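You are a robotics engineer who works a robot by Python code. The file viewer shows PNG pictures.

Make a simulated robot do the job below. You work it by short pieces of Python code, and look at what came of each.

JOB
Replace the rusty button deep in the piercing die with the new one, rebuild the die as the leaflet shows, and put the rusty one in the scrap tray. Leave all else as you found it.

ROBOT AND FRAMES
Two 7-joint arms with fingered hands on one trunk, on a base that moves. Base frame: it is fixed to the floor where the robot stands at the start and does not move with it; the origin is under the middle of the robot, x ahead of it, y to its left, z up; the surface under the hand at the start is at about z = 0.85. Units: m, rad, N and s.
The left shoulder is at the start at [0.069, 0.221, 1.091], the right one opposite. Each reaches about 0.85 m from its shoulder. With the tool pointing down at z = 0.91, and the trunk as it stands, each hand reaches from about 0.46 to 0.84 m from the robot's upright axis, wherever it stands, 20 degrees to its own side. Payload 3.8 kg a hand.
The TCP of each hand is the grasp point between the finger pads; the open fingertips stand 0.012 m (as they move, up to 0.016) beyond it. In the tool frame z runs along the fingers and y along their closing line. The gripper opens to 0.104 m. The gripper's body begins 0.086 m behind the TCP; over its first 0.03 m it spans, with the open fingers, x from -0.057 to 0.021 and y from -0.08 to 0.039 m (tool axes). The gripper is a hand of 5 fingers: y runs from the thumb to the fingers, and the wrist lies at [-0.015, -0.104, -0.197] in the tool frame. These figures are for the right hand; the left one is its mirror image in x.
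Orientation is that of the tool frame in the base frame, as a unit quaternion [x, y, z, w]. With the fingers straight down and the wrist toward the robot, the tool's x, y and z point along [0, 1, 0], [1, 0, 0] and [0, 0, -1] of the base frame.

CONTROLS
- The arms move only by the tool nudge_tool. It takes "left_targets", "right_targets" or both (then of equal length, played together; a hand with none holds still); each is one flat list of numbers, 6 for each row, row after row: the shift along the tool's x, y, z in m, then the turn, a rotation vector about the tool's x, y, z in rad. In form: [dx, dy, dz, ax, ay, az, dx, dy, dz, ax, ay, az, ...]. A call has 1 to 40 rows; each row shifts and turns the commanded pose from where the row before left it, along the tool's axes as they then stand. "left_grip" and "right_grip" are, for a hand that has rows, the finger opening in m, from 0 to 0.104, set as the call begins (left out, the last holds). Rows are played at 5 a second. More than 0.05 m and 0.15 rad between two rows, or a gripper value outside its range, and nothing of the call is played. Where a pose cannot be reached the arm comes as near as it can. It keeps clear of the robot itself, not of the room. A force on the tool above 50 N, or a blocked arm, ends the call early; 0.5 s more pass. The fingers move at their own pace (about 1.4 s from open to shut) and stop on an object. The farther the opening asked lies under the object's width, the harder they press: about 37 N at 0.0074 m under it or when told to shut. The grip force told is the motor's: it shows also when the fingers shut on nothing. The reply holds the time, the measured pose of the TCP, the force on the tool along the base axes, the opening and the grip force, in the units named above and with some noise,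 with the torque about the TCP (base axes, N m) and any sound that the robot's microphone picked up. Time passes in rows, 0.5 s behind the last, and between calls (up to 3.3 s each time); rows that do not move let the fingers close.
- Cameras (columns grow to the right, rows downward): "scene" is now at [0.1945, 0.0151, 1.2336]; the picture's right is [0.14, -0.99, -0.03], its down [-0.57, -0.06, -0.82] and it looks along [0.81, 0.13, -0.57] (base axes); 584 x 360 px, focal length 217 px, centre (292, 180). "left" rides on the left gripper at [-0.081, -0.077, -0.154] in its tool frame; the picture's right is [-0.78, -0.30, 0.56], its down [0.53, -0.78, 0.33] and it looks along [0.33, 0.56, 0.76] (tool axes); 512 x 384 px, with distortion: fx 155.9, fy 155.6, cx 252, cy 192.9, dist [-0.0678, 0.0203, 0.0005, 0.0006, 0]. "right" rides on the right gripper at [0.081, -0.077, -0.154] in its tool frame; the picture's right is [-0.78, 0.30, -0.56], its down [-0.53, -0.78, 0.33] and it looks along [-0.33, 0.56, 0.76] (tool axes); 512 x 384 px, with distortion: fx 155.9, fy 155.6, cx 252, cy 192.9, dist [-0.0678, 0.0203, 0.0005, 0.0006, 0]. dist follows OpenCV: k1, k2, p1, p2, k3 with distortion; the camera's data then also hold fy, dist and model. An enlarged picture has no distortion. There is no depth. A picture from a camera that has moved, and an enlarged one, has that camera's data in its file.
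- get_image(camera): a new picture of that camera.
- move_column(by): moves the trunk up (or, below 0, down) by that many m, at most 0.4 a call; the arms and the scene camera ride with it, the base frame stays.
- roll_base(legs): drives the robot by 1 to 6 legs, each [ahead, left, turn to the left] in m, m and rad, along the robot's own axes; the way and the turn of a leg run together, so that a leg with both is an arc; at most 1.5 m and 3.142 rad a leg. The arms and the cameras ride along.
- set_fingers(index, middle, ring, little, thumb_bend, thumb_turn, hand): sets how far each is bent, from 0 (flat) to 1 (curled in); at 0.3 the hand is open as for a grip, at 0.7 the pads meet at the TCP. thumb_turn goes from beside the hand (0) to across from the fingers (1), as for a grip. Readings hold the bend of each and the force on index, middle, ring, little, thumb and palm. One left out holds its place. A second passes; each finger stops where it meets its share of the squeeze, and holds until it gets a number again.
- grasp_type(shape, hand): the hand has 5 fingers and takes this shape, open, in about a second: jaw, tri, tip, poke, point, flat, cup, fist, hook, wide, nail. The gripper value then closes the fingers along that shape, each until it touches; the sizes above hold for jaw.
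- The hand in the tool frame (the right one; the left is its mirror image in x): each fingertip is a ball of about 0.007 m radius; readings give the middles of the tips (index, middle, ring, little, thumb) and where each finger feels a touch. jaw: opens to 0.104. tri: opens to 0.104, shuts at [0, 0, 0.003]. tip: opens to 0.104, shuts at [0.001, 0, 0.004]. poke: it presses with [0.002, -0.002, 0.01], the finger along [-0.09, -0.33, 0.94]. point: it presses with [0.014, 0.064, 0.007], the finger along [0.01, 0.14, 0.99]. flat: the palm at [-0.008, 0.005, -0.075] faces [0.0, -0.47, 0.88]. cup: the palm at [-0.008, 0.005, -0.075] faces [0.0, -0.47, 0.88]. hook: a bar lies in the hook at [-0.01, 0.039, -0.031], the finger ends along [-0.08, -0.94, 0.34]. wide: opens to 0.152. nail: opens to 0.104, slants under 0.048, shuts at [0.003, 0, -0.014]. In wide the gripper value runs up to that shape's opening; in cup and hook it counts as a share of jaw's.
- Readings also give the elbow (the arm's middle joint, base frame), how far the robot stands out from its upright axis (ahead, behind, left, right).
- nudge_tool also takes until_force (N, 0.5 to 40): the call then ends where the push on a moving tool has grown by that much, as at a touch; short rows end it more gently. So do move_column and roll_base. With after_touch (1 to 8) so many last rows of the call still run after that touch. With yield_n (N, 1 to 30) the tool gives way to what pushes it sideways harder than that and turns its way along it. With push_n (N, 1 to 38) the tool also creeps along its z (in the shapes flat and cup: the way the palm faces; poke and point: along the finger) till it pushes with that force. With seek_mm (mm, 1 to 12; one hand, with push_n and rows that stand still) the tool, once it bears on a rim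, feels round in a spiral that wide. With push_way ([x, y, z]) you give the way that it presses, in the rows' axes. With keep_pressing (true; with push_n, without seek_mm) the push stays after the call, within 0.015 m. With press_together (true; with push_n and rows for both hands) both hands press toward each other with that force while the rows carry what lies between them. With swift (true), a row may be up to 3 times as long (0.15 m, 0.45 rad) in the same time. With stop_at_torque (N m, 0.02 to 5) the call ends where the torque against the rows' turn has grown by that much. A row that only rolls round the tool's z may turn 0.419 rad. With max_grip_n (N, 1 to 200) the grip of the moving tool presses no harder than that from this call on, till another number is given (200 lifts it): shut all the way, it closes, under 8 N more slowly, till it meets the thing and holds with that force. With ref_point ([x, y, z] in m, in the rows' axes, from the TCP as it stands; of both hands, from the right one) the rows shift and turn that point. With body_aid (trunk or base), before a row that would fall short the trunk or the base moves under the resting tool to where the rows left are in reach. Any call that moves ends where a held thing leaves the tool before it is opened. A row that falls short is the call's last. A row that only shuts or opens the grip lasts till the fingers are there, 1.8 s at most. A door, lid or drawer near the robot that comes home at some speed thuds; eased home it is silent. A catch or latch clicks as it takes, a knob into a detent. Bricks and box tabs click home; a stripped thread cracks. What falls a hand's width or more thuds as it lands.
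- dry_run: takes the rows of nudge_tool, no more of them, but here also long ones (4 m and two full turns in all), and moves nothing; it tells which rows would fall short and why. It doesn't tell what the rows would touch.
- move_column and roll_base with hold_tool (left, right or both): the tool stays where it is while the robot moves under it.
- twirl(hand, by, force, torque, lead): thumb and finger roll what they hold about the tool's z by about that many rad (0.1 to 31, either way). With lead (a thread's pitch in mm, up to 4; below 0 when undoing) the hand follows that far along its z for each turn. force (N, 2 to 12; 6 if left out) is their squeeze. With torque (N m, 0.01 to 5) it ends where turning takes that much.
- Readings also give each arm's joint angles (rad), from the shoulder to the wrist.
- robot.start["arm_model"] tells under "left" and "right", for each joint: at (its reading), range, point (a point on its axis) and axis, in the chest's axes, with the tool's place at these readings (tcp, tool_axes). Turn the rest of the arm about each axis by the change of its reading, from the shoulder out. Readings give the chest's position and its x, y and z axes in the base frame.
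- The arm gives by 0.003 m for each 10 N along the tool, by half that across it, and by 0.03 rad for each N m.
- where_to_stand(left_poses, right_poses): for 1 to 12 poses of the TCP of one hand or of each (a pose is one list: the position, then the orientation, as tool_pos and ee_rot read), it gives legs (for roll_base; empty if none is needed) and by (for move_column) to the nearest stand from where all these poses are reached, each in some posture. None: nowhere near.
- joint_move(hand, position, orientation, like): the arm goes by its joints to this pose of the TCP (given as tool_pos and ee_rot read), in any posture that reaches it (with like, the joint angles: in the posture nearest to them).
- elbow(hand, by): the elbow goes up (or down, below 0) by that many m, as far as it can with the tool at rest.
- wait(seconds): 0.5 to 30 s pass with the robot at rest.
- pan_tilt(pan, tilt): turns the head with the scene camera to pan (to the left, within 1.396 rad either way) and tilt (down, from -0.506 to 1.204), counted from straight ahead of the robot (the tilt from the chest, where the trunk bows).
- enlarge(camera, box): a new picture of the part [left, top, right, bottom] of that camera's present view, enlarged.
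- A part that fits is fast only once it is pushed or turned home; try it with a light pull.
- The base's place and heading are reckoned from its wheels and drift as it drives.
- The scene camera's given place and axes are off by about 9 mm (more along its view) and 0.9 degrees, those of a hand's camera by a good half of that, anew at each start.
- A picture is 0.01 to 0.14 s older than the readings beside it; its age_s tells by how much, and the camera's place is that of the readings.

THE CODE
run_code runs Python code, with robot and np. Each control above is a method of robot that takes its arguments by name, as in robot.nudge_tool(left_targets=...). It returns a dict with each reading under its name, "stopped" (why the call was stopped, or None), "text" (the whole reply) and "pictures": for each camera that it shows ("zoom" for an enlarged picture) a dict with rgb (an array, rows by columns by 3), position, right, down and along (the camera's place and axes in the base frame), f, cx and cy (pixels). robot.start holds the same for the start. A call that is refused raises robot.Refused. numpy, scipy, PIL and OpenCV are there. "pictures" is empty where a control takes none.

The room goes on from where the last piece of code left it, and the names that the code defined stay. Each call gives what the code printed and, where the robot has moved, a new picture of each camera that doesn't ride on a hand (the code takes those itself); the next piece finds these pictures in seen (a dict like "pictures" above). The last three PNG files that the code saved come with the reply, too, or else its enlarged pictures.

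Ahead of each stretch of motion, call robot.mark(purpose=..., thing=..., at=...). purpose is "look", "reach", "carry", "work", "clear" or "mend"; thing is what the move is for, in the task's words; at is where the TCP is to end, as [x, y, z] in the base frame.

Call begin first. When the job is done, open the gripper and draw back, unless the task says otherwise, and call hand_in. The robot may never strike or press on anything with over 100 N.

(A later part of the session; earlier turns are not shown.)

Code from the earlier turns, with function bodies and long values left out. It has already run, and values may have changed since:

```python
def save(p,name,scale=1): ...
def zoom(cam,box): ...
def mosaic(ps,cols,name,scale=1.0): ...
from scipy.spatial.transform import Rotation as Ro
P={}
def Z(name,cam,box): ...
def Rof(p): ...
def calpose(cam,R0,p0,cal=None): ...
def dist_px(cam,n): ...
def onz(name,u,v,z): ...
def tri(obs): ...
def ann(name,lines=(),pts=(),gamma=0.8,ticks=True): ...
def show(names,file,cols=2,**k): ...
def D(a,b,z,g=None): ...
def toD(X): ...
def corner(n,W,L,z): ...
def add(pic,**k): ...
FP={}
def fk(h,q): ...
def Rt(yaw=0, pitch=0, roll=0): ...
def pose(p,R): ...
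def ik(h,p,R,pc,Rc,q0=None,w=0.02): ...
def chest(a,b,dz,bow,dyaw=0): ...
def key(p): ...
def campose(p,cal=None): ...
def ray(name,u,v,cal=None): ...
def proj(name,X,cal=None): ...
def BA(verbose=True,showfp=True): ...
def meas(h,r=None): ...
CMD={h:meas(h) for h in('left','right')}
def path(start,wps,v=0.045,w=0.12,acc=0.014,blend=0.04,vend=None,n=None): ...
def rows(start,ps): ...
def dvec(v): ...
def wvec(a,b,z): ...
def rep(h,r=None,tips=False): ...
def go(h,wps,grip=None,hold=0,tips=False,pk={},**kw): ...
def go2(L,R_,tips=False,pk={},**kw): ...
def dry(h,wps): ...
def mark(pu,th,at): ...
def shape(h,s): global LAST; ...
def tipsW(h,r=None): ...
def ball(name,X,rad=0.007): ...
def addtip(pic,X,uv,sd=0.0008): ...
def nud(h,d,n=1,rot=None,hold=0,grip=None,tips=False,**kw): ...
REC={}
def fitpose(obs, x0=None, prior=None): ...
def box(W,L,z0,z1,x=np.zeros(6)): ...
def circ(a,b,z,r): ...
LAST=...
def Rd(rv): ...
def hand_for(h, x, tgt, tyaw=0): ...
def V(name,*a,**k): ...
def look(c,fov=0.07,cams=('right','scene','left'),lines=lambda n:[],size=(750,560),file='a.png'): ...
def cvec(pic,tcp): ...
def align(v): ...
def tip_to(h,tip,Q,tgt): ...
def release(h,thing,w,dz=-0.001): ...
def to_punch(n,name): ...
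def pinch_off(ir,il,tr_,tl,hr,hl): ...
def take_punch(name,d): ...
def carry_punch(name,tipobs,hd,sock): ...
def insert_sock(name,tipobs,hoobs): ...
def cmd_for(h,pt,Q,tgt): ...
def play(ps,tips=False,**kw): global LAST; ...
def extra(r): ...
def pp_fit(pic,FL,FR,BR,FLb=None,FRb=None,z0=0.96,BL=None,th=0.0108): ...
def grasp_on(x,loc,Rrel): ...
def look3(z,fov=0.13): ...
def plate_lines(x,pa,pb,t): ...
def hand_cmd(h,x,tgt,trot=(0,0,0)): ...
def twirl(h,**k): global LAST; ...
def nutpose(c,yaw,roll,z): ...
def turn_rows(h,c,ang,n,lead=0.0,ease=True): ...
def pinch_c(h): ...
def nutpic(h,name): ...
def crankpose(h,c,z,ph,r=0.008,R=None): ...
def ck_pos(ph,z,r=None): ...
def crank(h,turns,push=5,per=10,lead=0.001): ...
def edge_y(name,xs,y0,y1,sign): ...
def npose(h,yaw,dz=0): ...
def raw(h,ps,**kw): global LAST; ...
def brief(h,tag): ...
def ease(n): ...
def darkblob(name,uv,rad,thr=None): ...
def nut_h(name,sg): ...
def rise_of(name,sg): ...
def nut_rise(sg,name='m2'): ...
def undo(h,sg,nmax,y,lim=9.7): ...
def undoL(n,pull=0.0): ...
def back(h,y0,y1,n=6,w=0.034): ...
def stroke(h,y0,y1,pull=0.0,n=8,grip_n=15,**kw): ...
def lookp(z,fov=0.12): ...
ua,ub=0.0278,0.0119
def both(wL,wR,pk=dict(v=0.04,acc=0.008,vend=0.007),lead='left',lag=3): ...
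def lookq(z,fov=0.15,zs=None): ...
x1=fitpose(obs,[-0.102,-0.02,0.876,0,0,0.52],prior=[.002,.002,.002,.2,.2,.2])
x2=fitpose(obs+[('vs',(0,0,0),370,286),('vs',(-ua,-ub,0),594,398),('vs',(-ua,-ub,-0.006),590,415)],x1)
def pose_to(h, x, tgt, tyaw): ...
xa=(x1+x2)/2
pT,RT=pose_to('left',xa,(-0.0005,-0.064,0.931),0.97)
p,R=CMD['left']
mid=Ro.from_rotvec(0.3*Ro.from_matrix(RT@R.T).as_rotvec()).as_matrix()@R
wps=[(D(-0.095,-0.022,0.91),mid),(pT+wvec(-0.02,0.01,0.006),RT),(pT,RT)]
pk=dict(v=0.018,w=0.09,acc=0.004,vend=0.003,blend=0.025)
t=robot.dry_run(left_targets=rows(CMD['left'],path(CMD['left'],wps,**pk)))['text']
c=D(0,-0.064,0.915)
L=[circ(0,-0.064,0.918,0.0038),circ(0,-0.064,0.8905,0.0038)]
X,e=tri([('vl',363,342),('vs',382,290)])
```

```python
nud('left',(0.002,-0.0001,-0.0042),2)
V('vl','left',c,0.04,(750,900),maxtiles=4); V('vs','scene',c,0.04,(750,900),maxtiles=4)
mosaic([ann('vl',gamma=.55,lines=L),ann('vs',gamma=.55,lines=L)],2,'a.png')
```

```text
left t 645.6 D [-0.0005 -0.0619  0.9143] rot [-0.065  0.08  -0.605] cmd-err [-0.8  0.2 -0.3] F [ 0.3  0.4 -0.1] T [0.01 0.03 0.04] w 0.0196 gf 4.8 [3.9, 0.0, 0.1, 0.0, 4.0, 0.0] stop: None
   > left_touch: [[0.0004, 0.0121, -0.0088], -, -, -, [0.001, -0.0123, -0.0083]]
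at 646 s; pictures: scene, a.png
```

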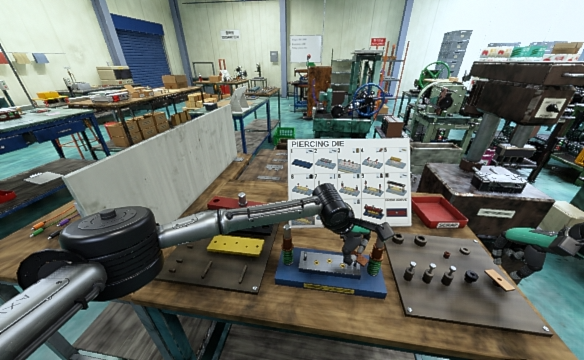

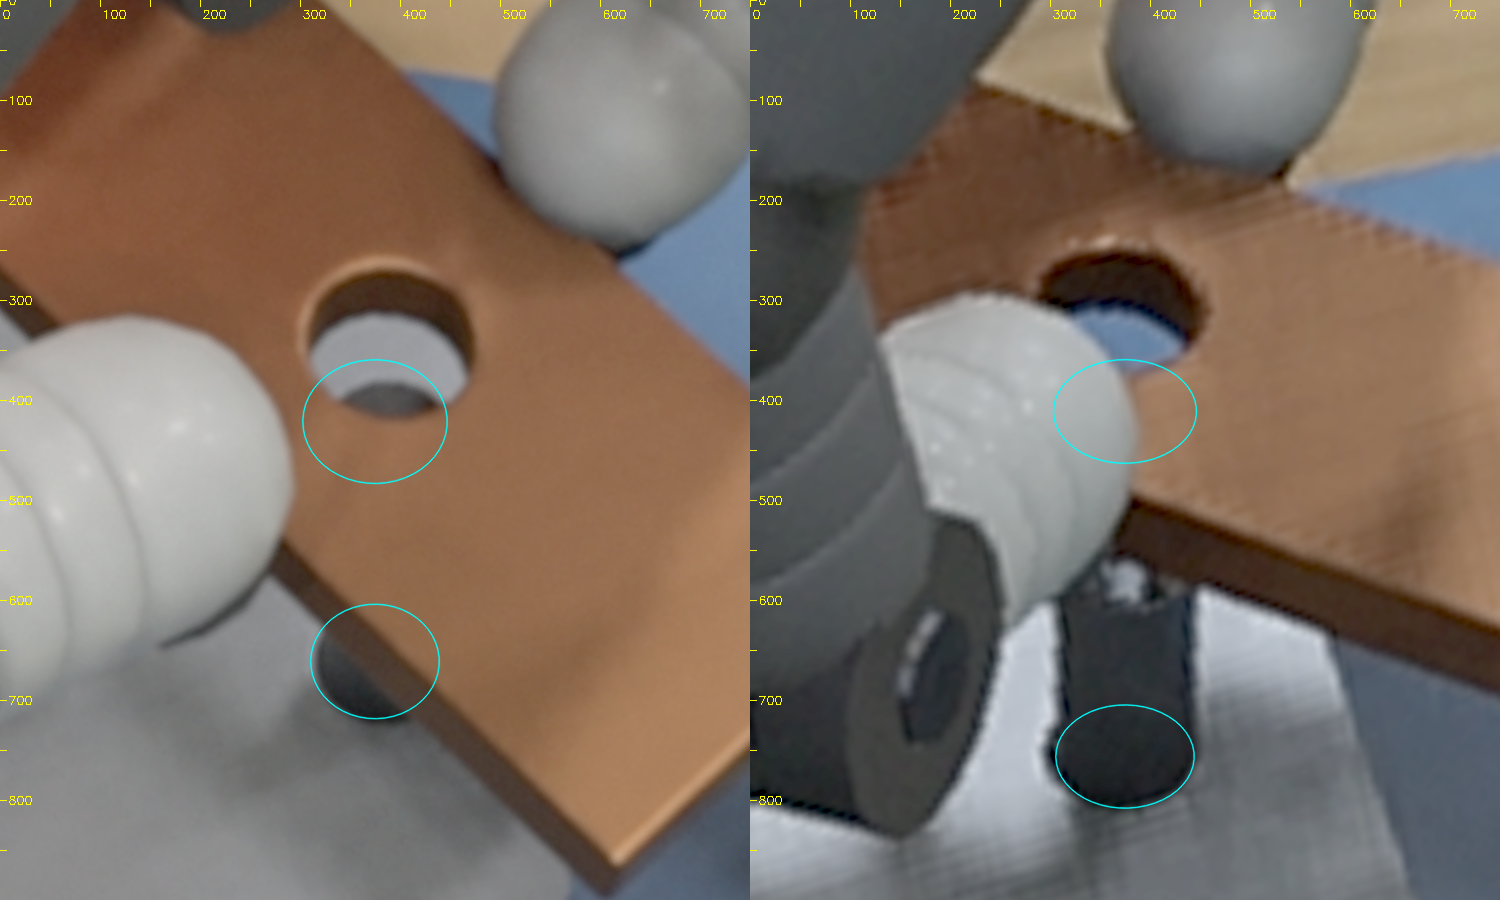

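```python
p,R=CMD['left']
zs=[-0.0015,-0.003,-0.0045,-0.006,-0.008,-0.011,-0.015,-0.019,-0.023,-0.026,-0.028,-0.030,-0.032]
mark('carry','fallen spacer down the right stud',p+[0,0,-0.03])
play({'left':[(p+wvec(-0.0003,0,z),R) for z in zs]},until_force=2.0)
look(D(0,-0.064,0.905),0.09,cams=('left','scene'))
```

```text
left t 647.8 D [ 0.0004 -0.0621  0.9035] rot [-0.066  0.079 -0.598] cmd-err [ 0.7 -0.1 21. ] F [-0.6 -0.2 -0.8] T [ 0.01  0.03 -0.02] w 0.0195 gf 5.0 [3.9, 0.0, 0.0, 0.0, 4.1, 0.0] stop: stopped in row 8 (left hand): the force on the tool changed by as much as was asked; the commanded pose now lies on the row's line, as far along as the tool got
   > left_touch: [[0.0001, 0.011, -0.0081], -, -, -, [0.0021, -0.0126, -0.0082]]
at 648 s; pictures: scene, a.png
```

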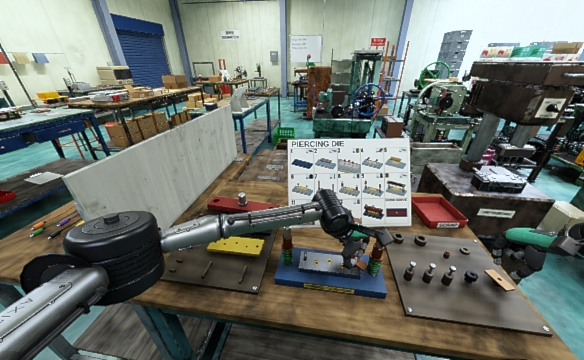

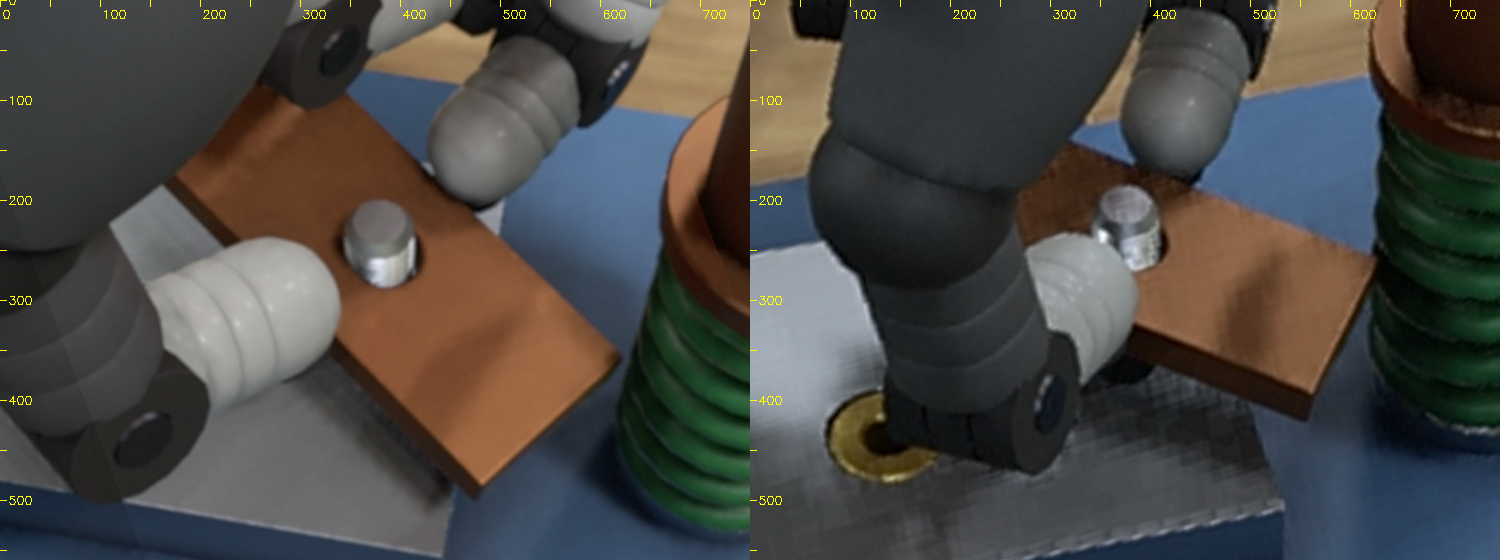

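```python
p,R=CMD['left']
zs=[-0.002,-0.005,-0.008,-0.011,-0.013,-0.015,-0.0165,-0.018,-0.0195]
play({'left':[(p+wvec(-0.0005,0.0001,z),R) for z in zs]},until_force=3.0,tips=True)
look(D(0,-0.064,0.90),0.09,cams=('left','scene'))
```

```text
left t 650.1 D [ 0.0001 -0.0637  0.8869] rot [-0.065  0.08  -0.596] cmd-err [ 0.2 -1.7  2.9] F [-0.3  0.5  1.7] T [ 0.01 -0.01  0.05] w 0.0196 gf 5.1 [5.3, 0.0, 0.0, 0.0, 5.6, 0.0] stop: stopped in row 9 (left hand): the force on the tool changed by as much as was asked; the commanded pose now lies on the row's line, as far along as the tool got
   tips [[-0.0034, 0.0157, -0.0147], [0.009, -0.0019, -0.0575], [0.0247, -0.0054, -0.0642], [0.0369, -0.006, -0.0693], [-0.0021, -0.0196, -0.0151]] bend [0.73, 1.0, 1.0, 1.0, 0.5, 1.0] q [1.382, 0.267, -1.52, 1.356, 1.063, -0.944, 0.611] elbow [-0.2362  0.2954  1.1212]
   > left_touch: [[0.0012, 0.0113, -0.0076], -, -, -, [0.0021, -0.0127, -0.0073]]
at 650 s; pictures: scene, a.png
```

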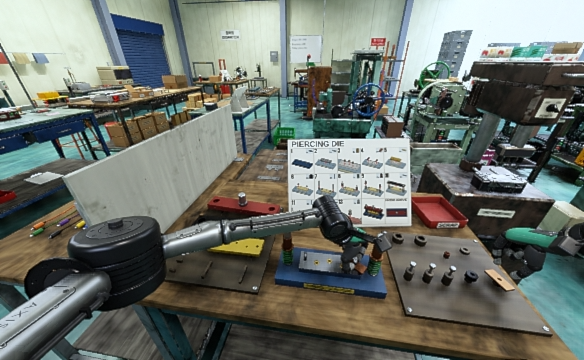

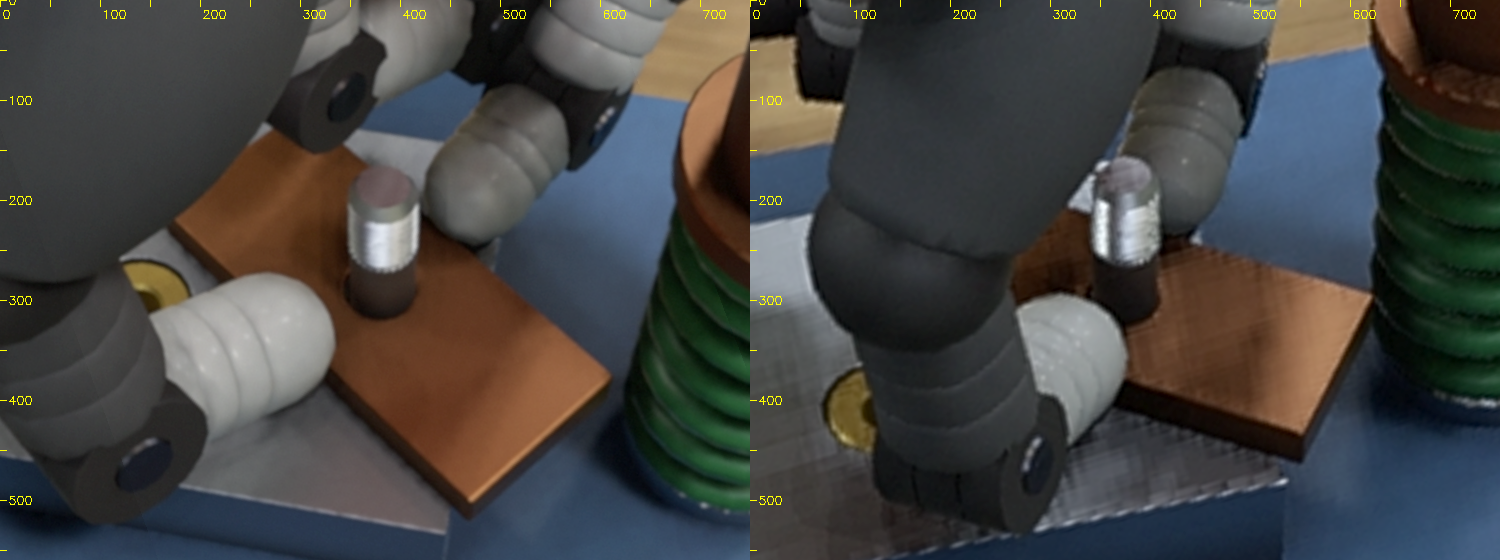

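```python
CMD['left']=meas('left')
mark('clear','spacer on the right stud',CMD['left'][0])
nud('left',(0.001,0.002,0.0),2,grip=0.044,tips=True)
V('vs','scene',D(0,-0.064,0.8965),0.10,maxtiles=4); V('vl','left',D(0,-0.064,0.8965),0.10,maxtiles=4)
xx=np.array([0,-0.064,0.8965,0,0,0.97])
show(['vl','vs'],'a.png',lines=box(ua,ub,-0.006,0,xx))
T=tipsW('left'); print(toD(T[0]),toD(T[4]))
```

```text
left t 651.0 D [ 0.0014 -0.0597  0.887 ] rot [-0.065  0.08  -0.596] cmd-err [0.4 2.  0.1] F [-0.4  0.3 -0.1] T [-0.02 -0.01 -0.01] w 0.0278 gf 0.1 [0.0, 0.0, 0.0, 0.0, 0.0, 0.0] stop: None
   tips [[-0.0022, 0.0203, -0.0147], [0.0091, -0.0035, -0.0565], [0.0247, -0.0054, -0.0642], [0.0369, -0.006, -0.0693], [-0.0011, -0.0232, -0.0148]] bend [0.71, 0.99, 1.0, 1.0, 0.5, 1.0] q [1.382, 0.274, -1.518, 1.358, 1.065, -0.944, 0.606] elbow [-0.2341  0.2932  1.1219]
[ 0.0183 -0.0724  0.9007] [-0.0169 -0.047   0.9031]
at 651 s; pictures: scene, a.png
```

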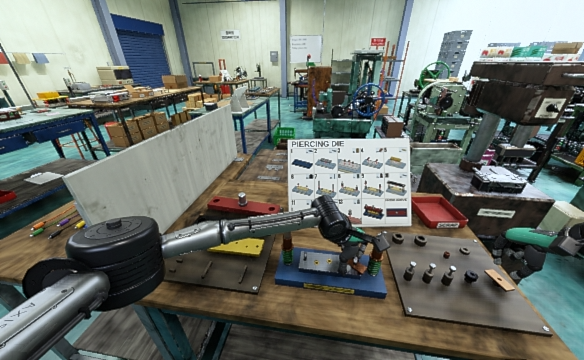

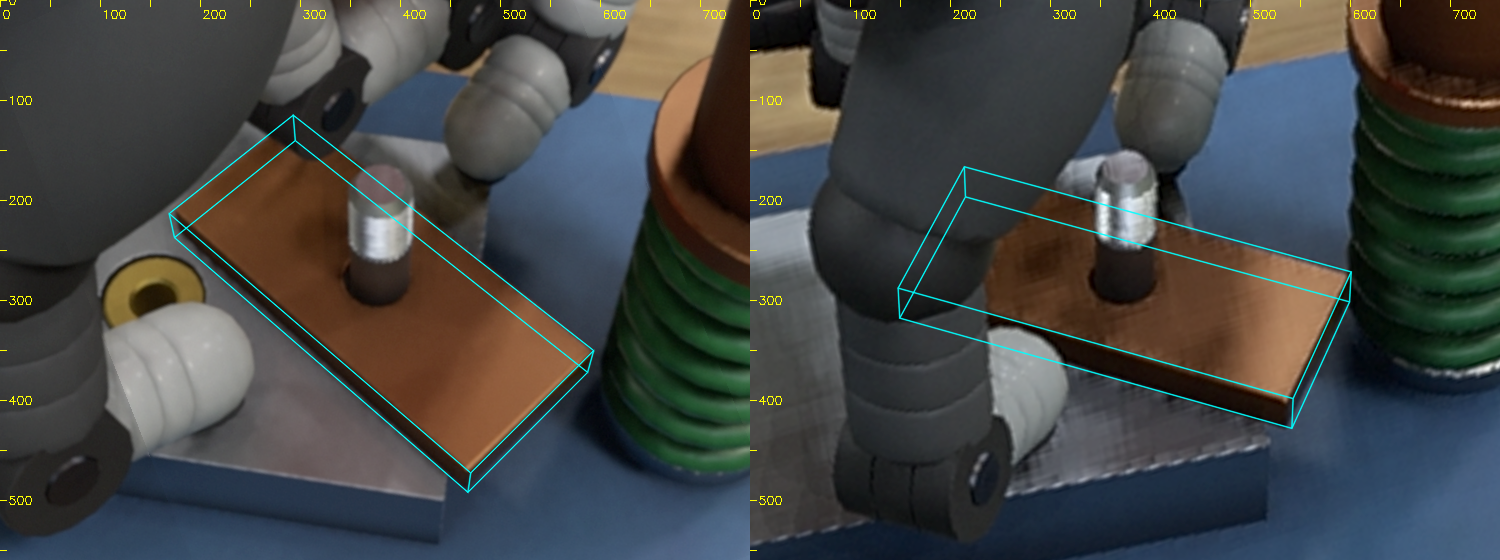

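```python
p,R=CMD['left']; th=np.array([-0.0008,-0.0295,-0.0148])
R2=Rd(tuple(-0.04*np.array([0.565,0.825,0])))@R
def thP(t,d,l=0.019,z=0.9002): return D(l*np.cos(t)-d*np.sin(t),-0.064+l*np.sin(t)+d*np.cos(t),z)-R2@th
wps=[(thP(0.97,0.023,0.012,0.9008),R2)]+[(thP(t,0.0185),R2) for t in (0.97,0.8,0.6,0.4,0.2,0.03)]
print(toD(p),[toD(w[0]).round(4) for w in wps])
mark('work','turn the right spacer square on its stud',wps[-1][0])
go('left',wps,pk=dict(v=0.006,acc=0.003,vend=0.002,blend=0.003),until_force=5,tips=True)
V('vs','scene',D(0,-0.064,0.8965),0.10,maxtiles=4); V('vl','left',D(0,-0.064,0.8965),0.10,maxtiles=4)
xx=np.array([0,-0.064,0.8965,0,0,0.0])
show(['vl','vs'],'a.png',lines=box(ua,ub,-0.006,0,xx))
T=tipsW('left'); print(toD(T[0]),toD(T[4]))
```

```text
[ 0.0012 -0.061   0.8869] [array([ 0.0117, -0.058 ,  0.8855]), array([ 0.0194, -0.0547,  0.8849]), array([ 0.0239, -0.0543,  0.8849]), array([ 0.0291, -0.0549,  0.8849]), array([ 0.0342, -0.0564,  0.8849]), array([ 0.0388, -0.059 ,  0.8849]), array([ 0.0423, -0.0618,  0.8849])]
left t 653.6 D [ 0.042  -0.0611  0.8864] rot [-0.077  0.046 -0.599] cmd-err [-0.3  0.7  1.5] F [-0.5  0.6 -0.5] T [-0.01  0.03  0.  ] w 0.0437 gf 0.0 [0.0, 0.1, 0.0, 0.1, 0.3, 0.0] stop: None
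   tips [[-0.0006, 0.0287, -0.0141], [0.0093, -0.0039, -0.0482], [0.0248, -0.0062, -0.0551], [0.0363, -0.0075, -0.0626], [-0.001, -0.0295, -0.015]] bend [0.62, 0.93, 0.95, 0.96, 0.4, 1.0] q [1.374, 0.201, -1.485, 1.162, 1.119, -0.878, 0.463] elbow [-0.2303  0.272   1.1202]
[ 0.0663 -0.077   0.8999] [ 0.0181 -0.0444  0.9021]
at 654 s; pictures: scene, a.png
```

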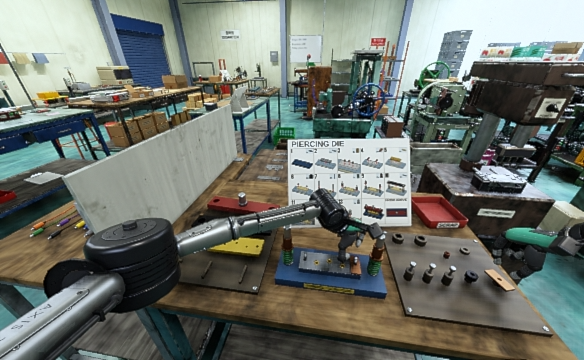

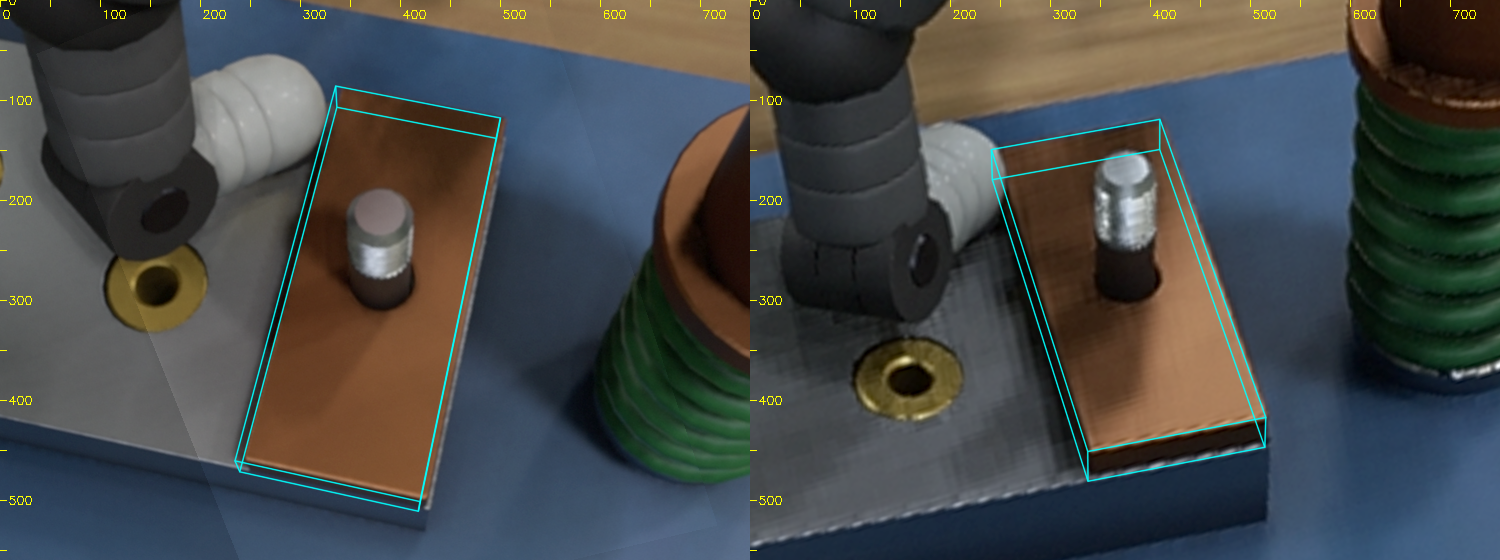

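```python
mark('reach','left spacer on the pedestal',D(0.0195,-0.413,0.877))
shape('right','tri')
x0=np.array([0.0185,-0.413,0.878,0,0,0.3])
look(D(0.0185,-0.413,0.876),0.10,cams=('right','scene'),lines=lambda n:box(ua,ub,-0.006,0,x0))
p,R=REC['spL_hold'][0]; xh=REC['spL_hold'][1]; print(R.T@(D(*xh[:3])-p), toD(REC['spL_grasp'][0]) if isinstance(REC['spL_grasp'],tuple) else REC['spL_grasp'], toD(FP['ped2']))
```

```text
right t 654.5 D [ 0.0206 -0.4143  0.9195] rot [0.    0.    0.303] cmd-err [ 0.7 -0.9 -0.3] F [ 0.7 -0.4  0.6] T [-0.03 -0.02  0.02] w 0.1019 gf 0.1 [0.0, 0.0, 0.0, 0.0, 0.1, 0.0] stop: None
   tips [[0.0084, 0.0579, 0.0031], [-0.0081, 0.053, 0.0047], [-0.0256, -0.0069, -0.0552], [-0.0359, -0.0079, -0.0616], [0.001, -0.0596, 0.002]] bend [0.3, 0.34, 0.95, 0.96, 0.3, 0.98] q [0.841, 1.152, -0.7, 1.375, 1.415, -0.977, -0.269] elbow [-0.4046 -0.455   1.116 ]
[-0.0007  0.0015 -0.0024] [-0.0016  0.0652  0.8947] [ 0.0211 -0.4156  0.872 ]
at 655 s; pictures: scene, a.png
```

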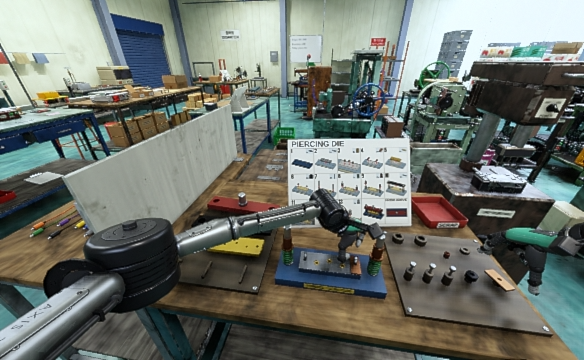

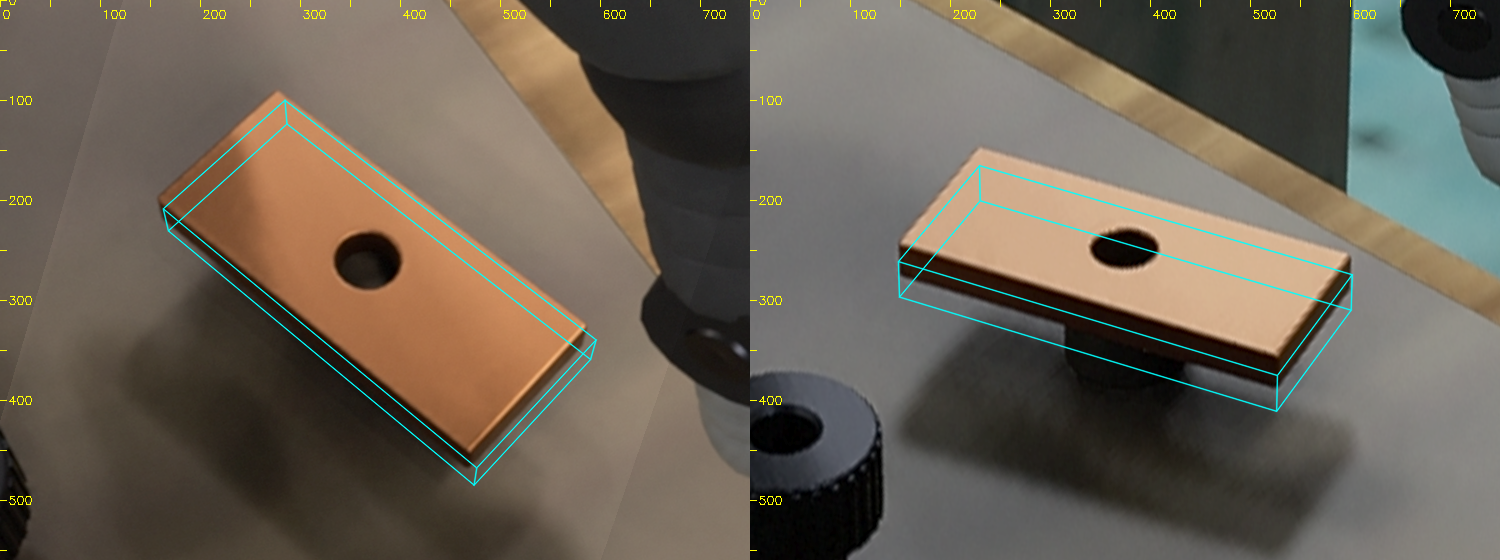

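```python
Lc=[(ua,ub,0),(ua,-ub,0),(-ua,-ub,0),(-ua,ub,0),(0,0,0)]
oR=[('vr',l,*uv) for l,uv in zip(Lc,[(158,199),(278,91),(586,324),(470,454),(368,261)])]
oS=[('vs',l,*uv) for l,uv in zip(Lc,[(150,243),(230,148),(600,257),(527,358),(375,249)])]
xr=fitpose(oR,x0); xsn=fitpose(oS,x0); xb=fitpose(oR+oS,x0)
```

```text
pose [ 0.0213 -0.4135  0.8764 -0.0157 -0.008   0.3085] res [ 0.3  0.7 -0.5 -0.7  0.6  1.  -0.4 -1.1 -0.1  0. ]
pose [ 0.0231 -0.4179  0.8759 -0.0029 -0.0097  0.3048] res [ 0.2  0.  -0.2 -0.6  0.2  0.1 -0.2 -0.6 -0.   1. ]
pose [ 0.0188 -0.4126  0.8811  0.0015  0.0096  0.2976] res [-0.8 -1.9  2.7 -2.7  9.   4.5  3.5  3.6  3.   0.3 -6.   1.6 -4.2  1.3 -1.1 -1.3 -3.6 -2.2 -3.9  1.1]
at 655 s; pictures: none, as the robot has not moved
```

```python
p,R=CMD['left']
LW=(D(-0.0,0.31,1.0),Rt(-0.3))
wL=[(p+wvec(0,0.003,0.004),R),(p+wvec(0,0.008,0.06),Rt(-0.55)),(D(0.035,0.03,1.025),Rt(-0.45)),(D(0.02,0.18,1.03),Rt(-0.35)),LW]
gT=(D(0.020,-0.4132,0.8765),Rt(0.305))
wR=[gT]
B=path(CMD['left'],wL,v=0.04,acc=0.006,vend=0.008,blend=0.035); n=len(B)
A=path(CMD['right'],wR,v=0.008,acc=0.002,vend=0.002); A=[CMD['right']]*(n-len(A))+A
print(n,robot.dry_run(left_targets=rows(CMD['left'],B),right_targets=rows(CMD['right'],A))['text'].split('\n')[0])
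for b in B: print(toD(b[0]).round(3),end=' ')
mark('reach','left spacer on the pedestal',gT[0])
play({'left':B,'right':A},right_grip=0.068,tips=True)
look(D(0.0205,-0.413,0.876),0.10,cams=('right','scene'))
```

```text
17 every row is in reach
[ 0.042 -0.059  0.89 ] [ 0.042 -0.058  0.901] [ 0.042 -0.056  0.916] [ 0.042 -0.052  0.936] [ 0.041 -0.038  0.959] [ 0.039 -0.014  0.983] [0.036 0.013 1.008] [0.033 0.047 1.024] [0.03  0.084 1.027] [0.026 0.122 1.028] [0.022 0.16  1.029] [0.017 0.198 1.025] [0.011 0.235 1.017] [0.007 0.265 1.01 ] [0.003 0.288 1.005] [0.001 0.303 1.002] [-0.    0.31  1.  ] left t 658.3 D [0.0004 0.3116 0.9969] rot [-0.005 -0.004 -0.305] cmd-err [ 0.4  1.6 -3.1] F [0.3 0.2 0.3] T [-0.02 -0.02 -0.04] w 0.0437 gf 0.0 [0.1, 0.0, 0.0, 0.1, 0.0, 0.1] stop: None
   tips [[-0.0006, 0.0287, -0.0141], [0.0093, -0.0039, -0.0482], [0.0248, -0.0062, -0.0551], [0.0363, -0.0075, -0.0626], [-0.001, -0.0295, -0.015]] bend [0.62, 0.93, 0.95, 0.96, 0.4, 1.0] q [1.443, 1.216, -1.337, 1.785, 1.33, -0.993, 0.304] elbow [-0.3866  0.5077  1.1806]
right t 658.3 D [ 0.0192 -0.4136  0.8755] rot [-0.     0.003  0.303] cmd-err [-0.8 -0.4 -1. ] F [-0.4 -0.4  0.2] T [ 0.03  0.02 -0.01] w 0.0684 gf 0.0 [0.1, 0.0, 0.0, 0.0, 0.0, 0.0] stop: None
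   tips [[0.0088, 0.0406, 0.0045], [-0.0093, 0.0416, 0.0038], [-0.0253, -0.0072, -0.0566], [-0.0359, -0.0079, -0.0616], [-0.0007, -0.0416, 0.0019]] bend [0.44, 0.44, 0.95, 0.96, 0.44, 0.99] q [0.775, 1.11, -0.716, 1.321, 1.41, -0.892, -0.311] elbow [-0.4027 -0.4516  1.1038]
at 658 s; pictures: scene, a.png
```

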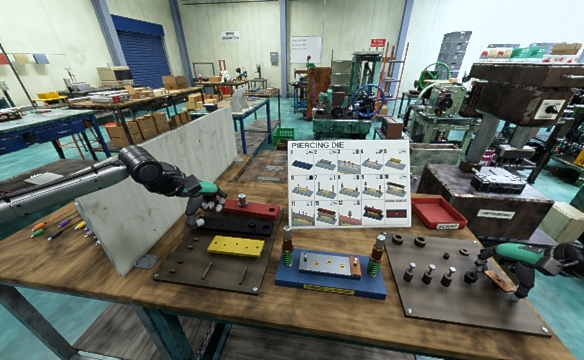

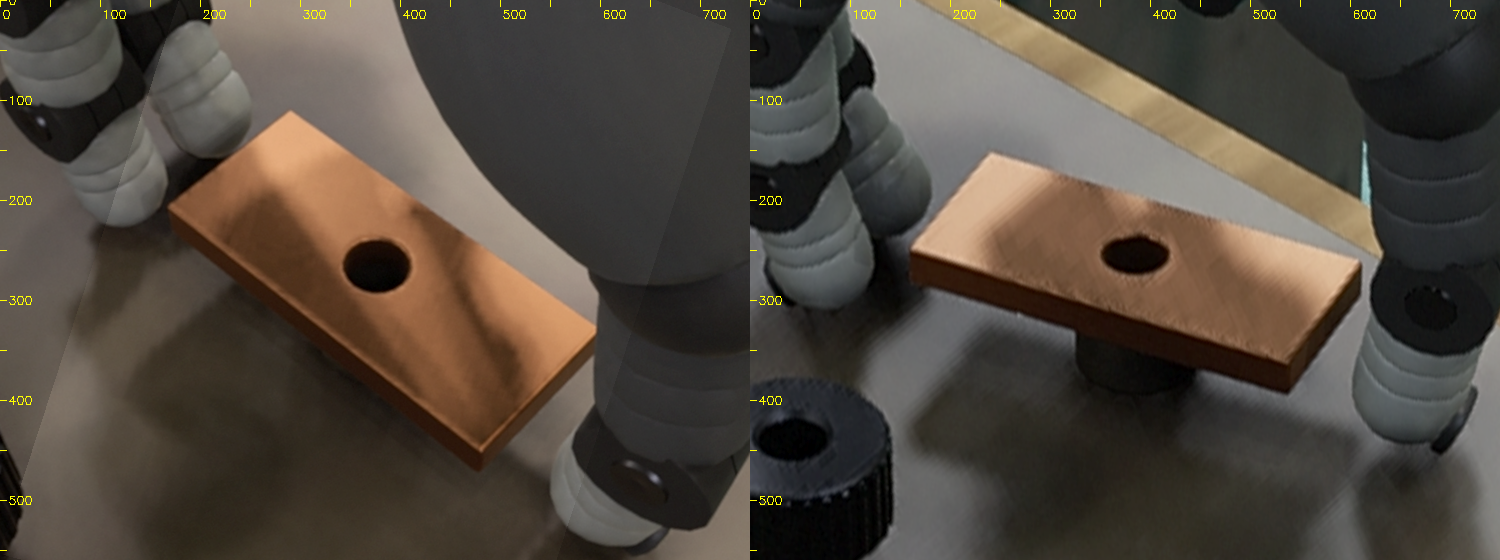

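```python
p,R=CMD['right']
play({'right':[(p,R)]*4},right_grip=0.0,max_grip_n=8,tips=True)
print(LAST['right_finger forces'])
```

```text
right t 660.5 D [ 0.0204 -0.4136  0.8747] rot [0.    0.    0.303] cmd-err [ 0.6 -0.2 -1.4] F [-0.7 -0.2 -0.1] T [ 0.   -0.01 -0.03] w 0.0337 gf 3.8 [1.9, 0.2, 0.1, 0.0, 2.5, 0.0] stop: None
   tips [[0.0081, 0.0197, 0.0029], [-0.0093, 0.021, 0.0028], [-0.0242, -0.0069, -0.0638], [-0.0363, -0.0071, -0.0699], [0.0002, -0.0208, 0.0016]] bend [0.61, 0.6, 1.0, 1.0, 0.57, 1.0] q [0.777, 1.108, -0.716, 1.318, 1.41, -0.892, -0.312] elbow [-0.4033 -0.4525  1.1012]
   > left_mean force: [0.01, -0.09, 0.07]
   > right_mean force: [0.15, -0.16, -0.01]
   > right_touch: [[0.0073, 0.0308, -0.0351], -, -, -, [0.0005, -0.0179, -0.0048]]
[1.9, 0.2, 0.1, 0.0, 2.5, 0.0]
at 660 s; pictures: scene
```

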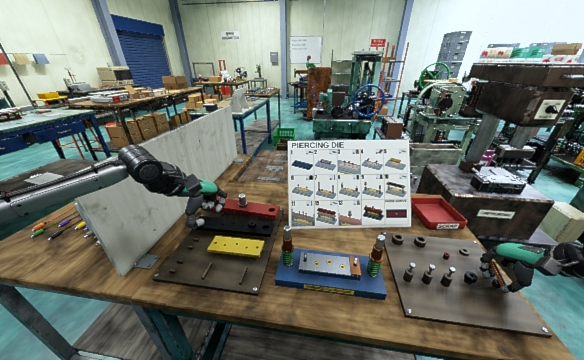

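```python
look(D(0.0205,-0.413,0.89),0.13,cams=('right','scene'))
```

```text
at 660 s; pictures: a.png
```

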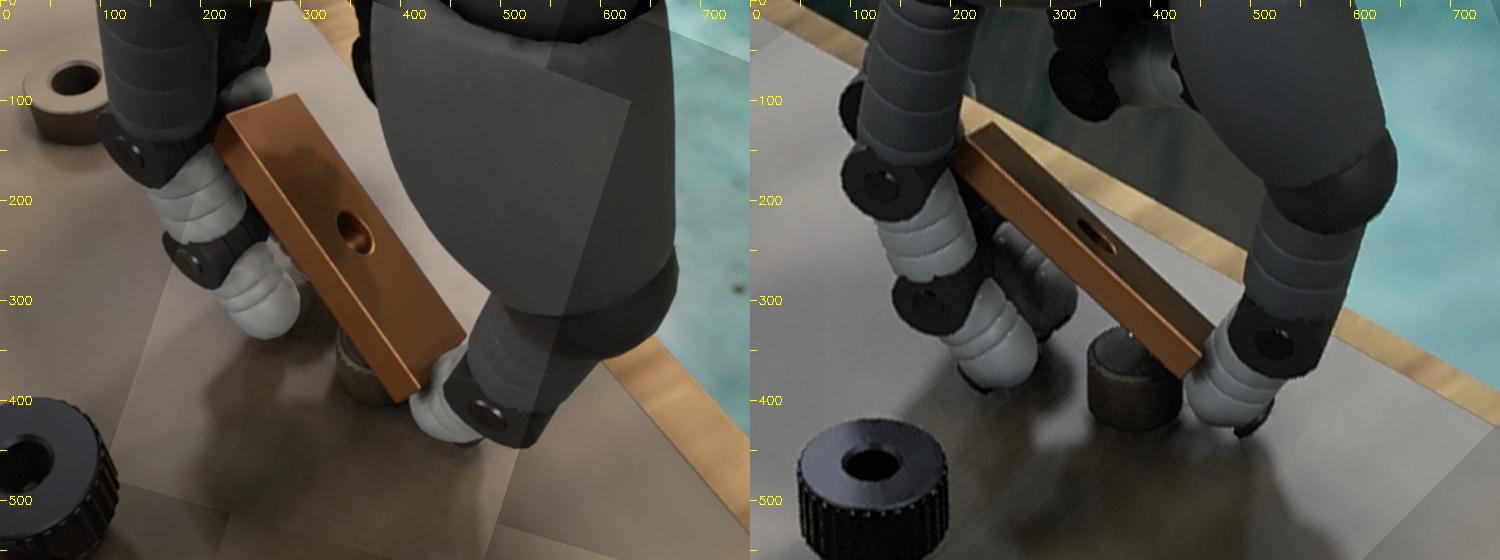

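```python
V('vr','right',D(0.0205,-0.413,0.882),0.075,(750,750),maxtiles=6); V('vs','scene',D(0.0205,-0.413,0.882),0.075,(750,750),maxtiles=4)
mosaic([ann('vr',gamma=.5),ann('vs',gamma=.5)],2,'a.png')
```

```text
at 660 s; pictures: a.png
```

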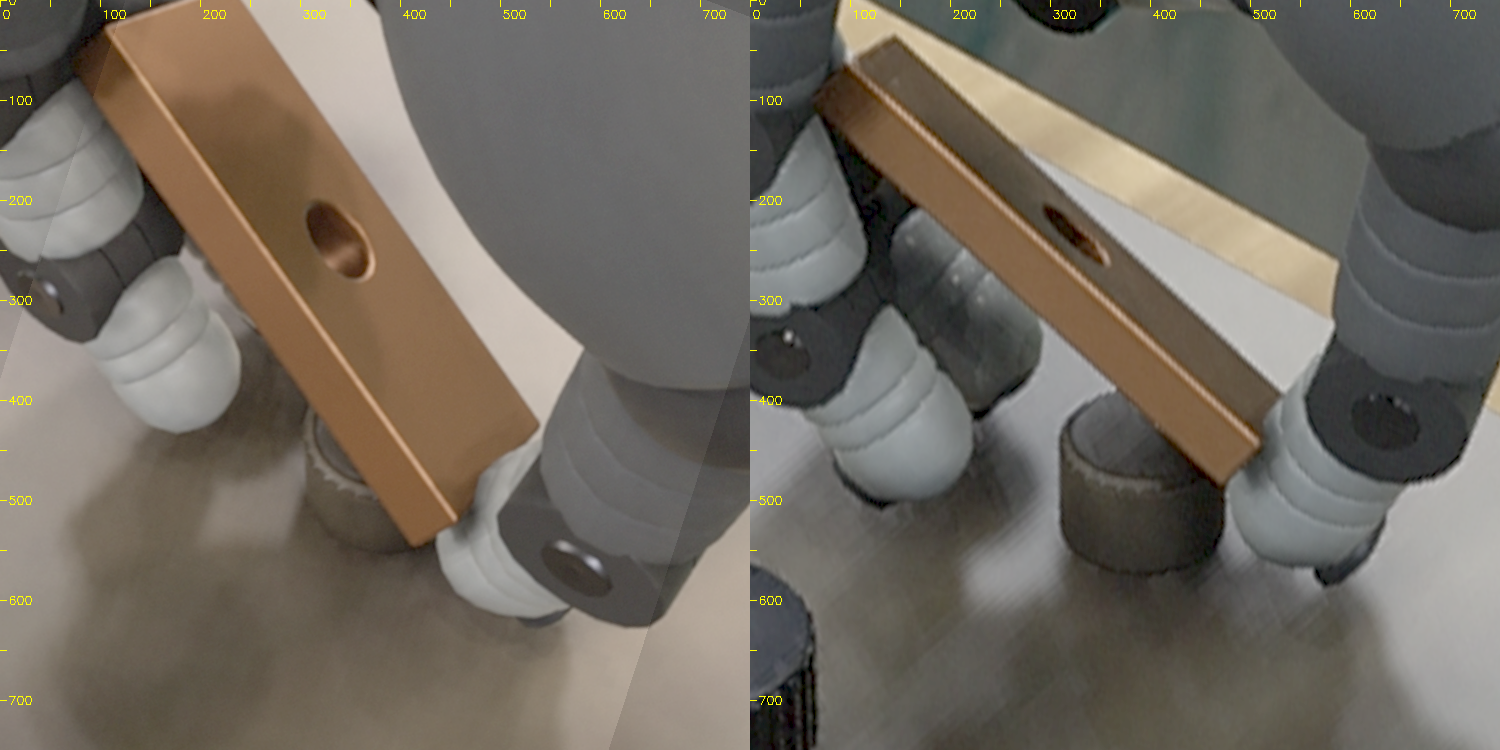

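```python
t_=0.0058
oR=[('vr',(ua,ub,0),108,24),('vr',(ua,ub,-t_),72,70),('vr',(-ua,ub,0),459,521),('vr',(-ua,ub,-t_),416,547),('vr',(-ua,-ub,0),540,427),('vr',(0,0,0),341,240)]
oS=[('vs',(ua,ub,0),98,68),('vs',(ua,ub,-t_),63,103),('vs',(-ua,ub,0),511,446),('vs',(-ua,ub,-t_),476,488),('vs',(ua,-ub,0),144,35),('vs',(0,0,0),327,233)]
xi=[0.025,-0.413,0.896,0.3,-0.55,0.3]
xr=fitpose(oR,xi,prior=[.05]*3+[1]*3); xsn=fitpose(oS,xi,prior=[.05]*3+[1]*3); xb=fitpose(oR+oS,xi,prior=[.05]*3+[1]*3)
for x in (xr,xb):
    Rs=Ro.from_rotvec(x[3:]).as_matrix(); print('long',Rs[:,0],'wide',Rs[:,1],'n',Rs[:,2]); print('ends',x[:3]+Rs@[ua,0,-0.003],x[:3]+Rs@[-ua,0,-0.003])
T=tipsW('right'); print([toD(t) for t in T])
for z in (0.872,0.875): print(z,toD(onz('vs',392,432,z)))
V('w','scene',D(0.02,-0.34,0.865),0.36,(1500,900),maxtiles=6)
grid=[np.array([D(a,b,0.862) for b in np.linspace(-0.5,-0.16,8)]) for a in (-0.1,-0.05,0,0.05,0.1)]+[np.array([D(a,b,0.862) for a in np.linspace(-0.1,0.1,5)]) for b in (-0.45,-0.4,-0.35,-0.3,-0.25,-0.2)]
mosaic([ann('w',lines=grid)],1,'a.png')
```

```text
pose [ 0.0297 -0.4143  0.8923  0.6493 -0.4683  0.383 ] res [ 1.5  4.8 -1.8 -5.3  1.1 -0.6 -0.9 -0.4  1.1  0.1 -1.   1.5]
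pose [ 0.0317 -0.4177  0.891   0.6212 -0.4826  0.3929] res [ 1.5 -3.5 -1.5  3.9  2.  -0.8 -1.8 -1.1  0.7 -1.7 -0.9  3.2]
pose [ 0.0281 -0.4138  0.8946  0.6412 -0.481   0.3894] res [ -0.1  -0.7  -4.1 -10.5   5.4   2.9   2.6   2.8   5.9  -0.9   1.5  -0.9  -0.1  -5.1  -3.8   2.6   1.6   3.   -2.9   3.1  -2.    0.7  -2.6   6.2]
long [0.8287 0.1924 0.5256] wide [-0.477   0.734   0.4834] n [-0.2928 -0.6513  0.7   ]
ends [ 0.0536 -0.407   0.9048] [ 0.0076 -0.4177  0.8756]
long [0.8209 0.1956 0.5366] wide [-0.4841  0.7368  0.472 ] n [-0.303  -0.6472  0.6995]
ends [ 0.0519 -0.4064  0.9074] [ 0.0062 -0.4173  0.8776]
[array([ 0.0367, -0.4   ,  0.8718]), array([ 0.0432, -0.4162,  0.8719]), array([ 0.021 , -0.4387,  0.9385]), array([ 0.0244, -0.4503,  0.9446]), array([ 0.0004, -0.4196,  0.8731])]
0.872 [ 0.0217 -0.4168  0.872 ]
0.875 [ 0.0191 -0.414   0.875 ]
at 660 s; pictures: a.png
```

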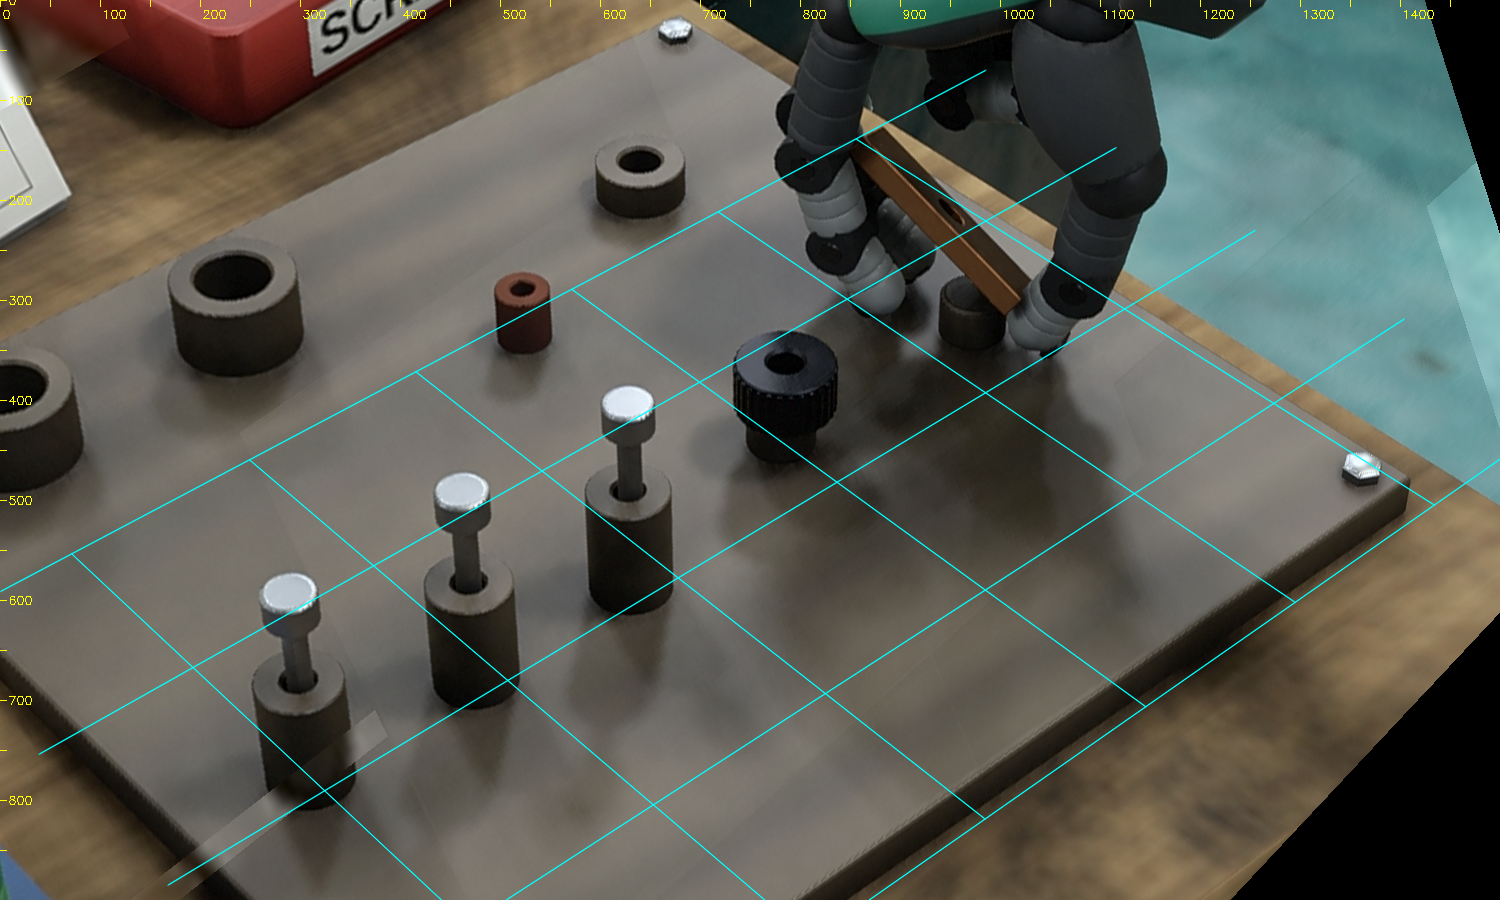

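```python
CMD['right']=meas('right'); p,R=CMD['right']
mark('mend','left spacer, tilted in the grip: lay it flat on the board',D(-0.048,-0.375,0.8765))
play({'right':[(p+[0,0,z],R) for z in (0.003,0.008,0.013,0.016)]},tips=True)
look(D(0.0205,-0.413,0.905),0.13,cams=('right','scene'))
```

```text
right t 662.0 D [ 0.0199 -0.413   0.89  ] rot [0.    0.    0.303] cmd-err [-0.5  0.6 -0.7] F [ 0.7  0.2 -0.6] T [-0.01 -0.    0.03] w 0.01 gf 0.1 [0.0, 0.2, 0.0, 0.0, 0.1, 0.0] stop: stopped in row 4 (right hand): the held thing left the tool; the commanded pose is now the measured one
   tips [[0.0082, 0.0113, 0.0039], [-0.0088, 0.0115, 0.0043], [-0.0249, -0.0067, -0.055], [-0.0357, -0.008, -0.0628], [0.0003, -0.0136, 0.0037]] bend [0.67, 0.67, 0.95, 0.96, 0.65, 1.0] q [0.792, 1.124, -0.705, 1.34, 1.41, -0.92, -0.297] elbow [-0.406  -0.4528  1.1062]
at 662 s; pictures: scene, a.png
```

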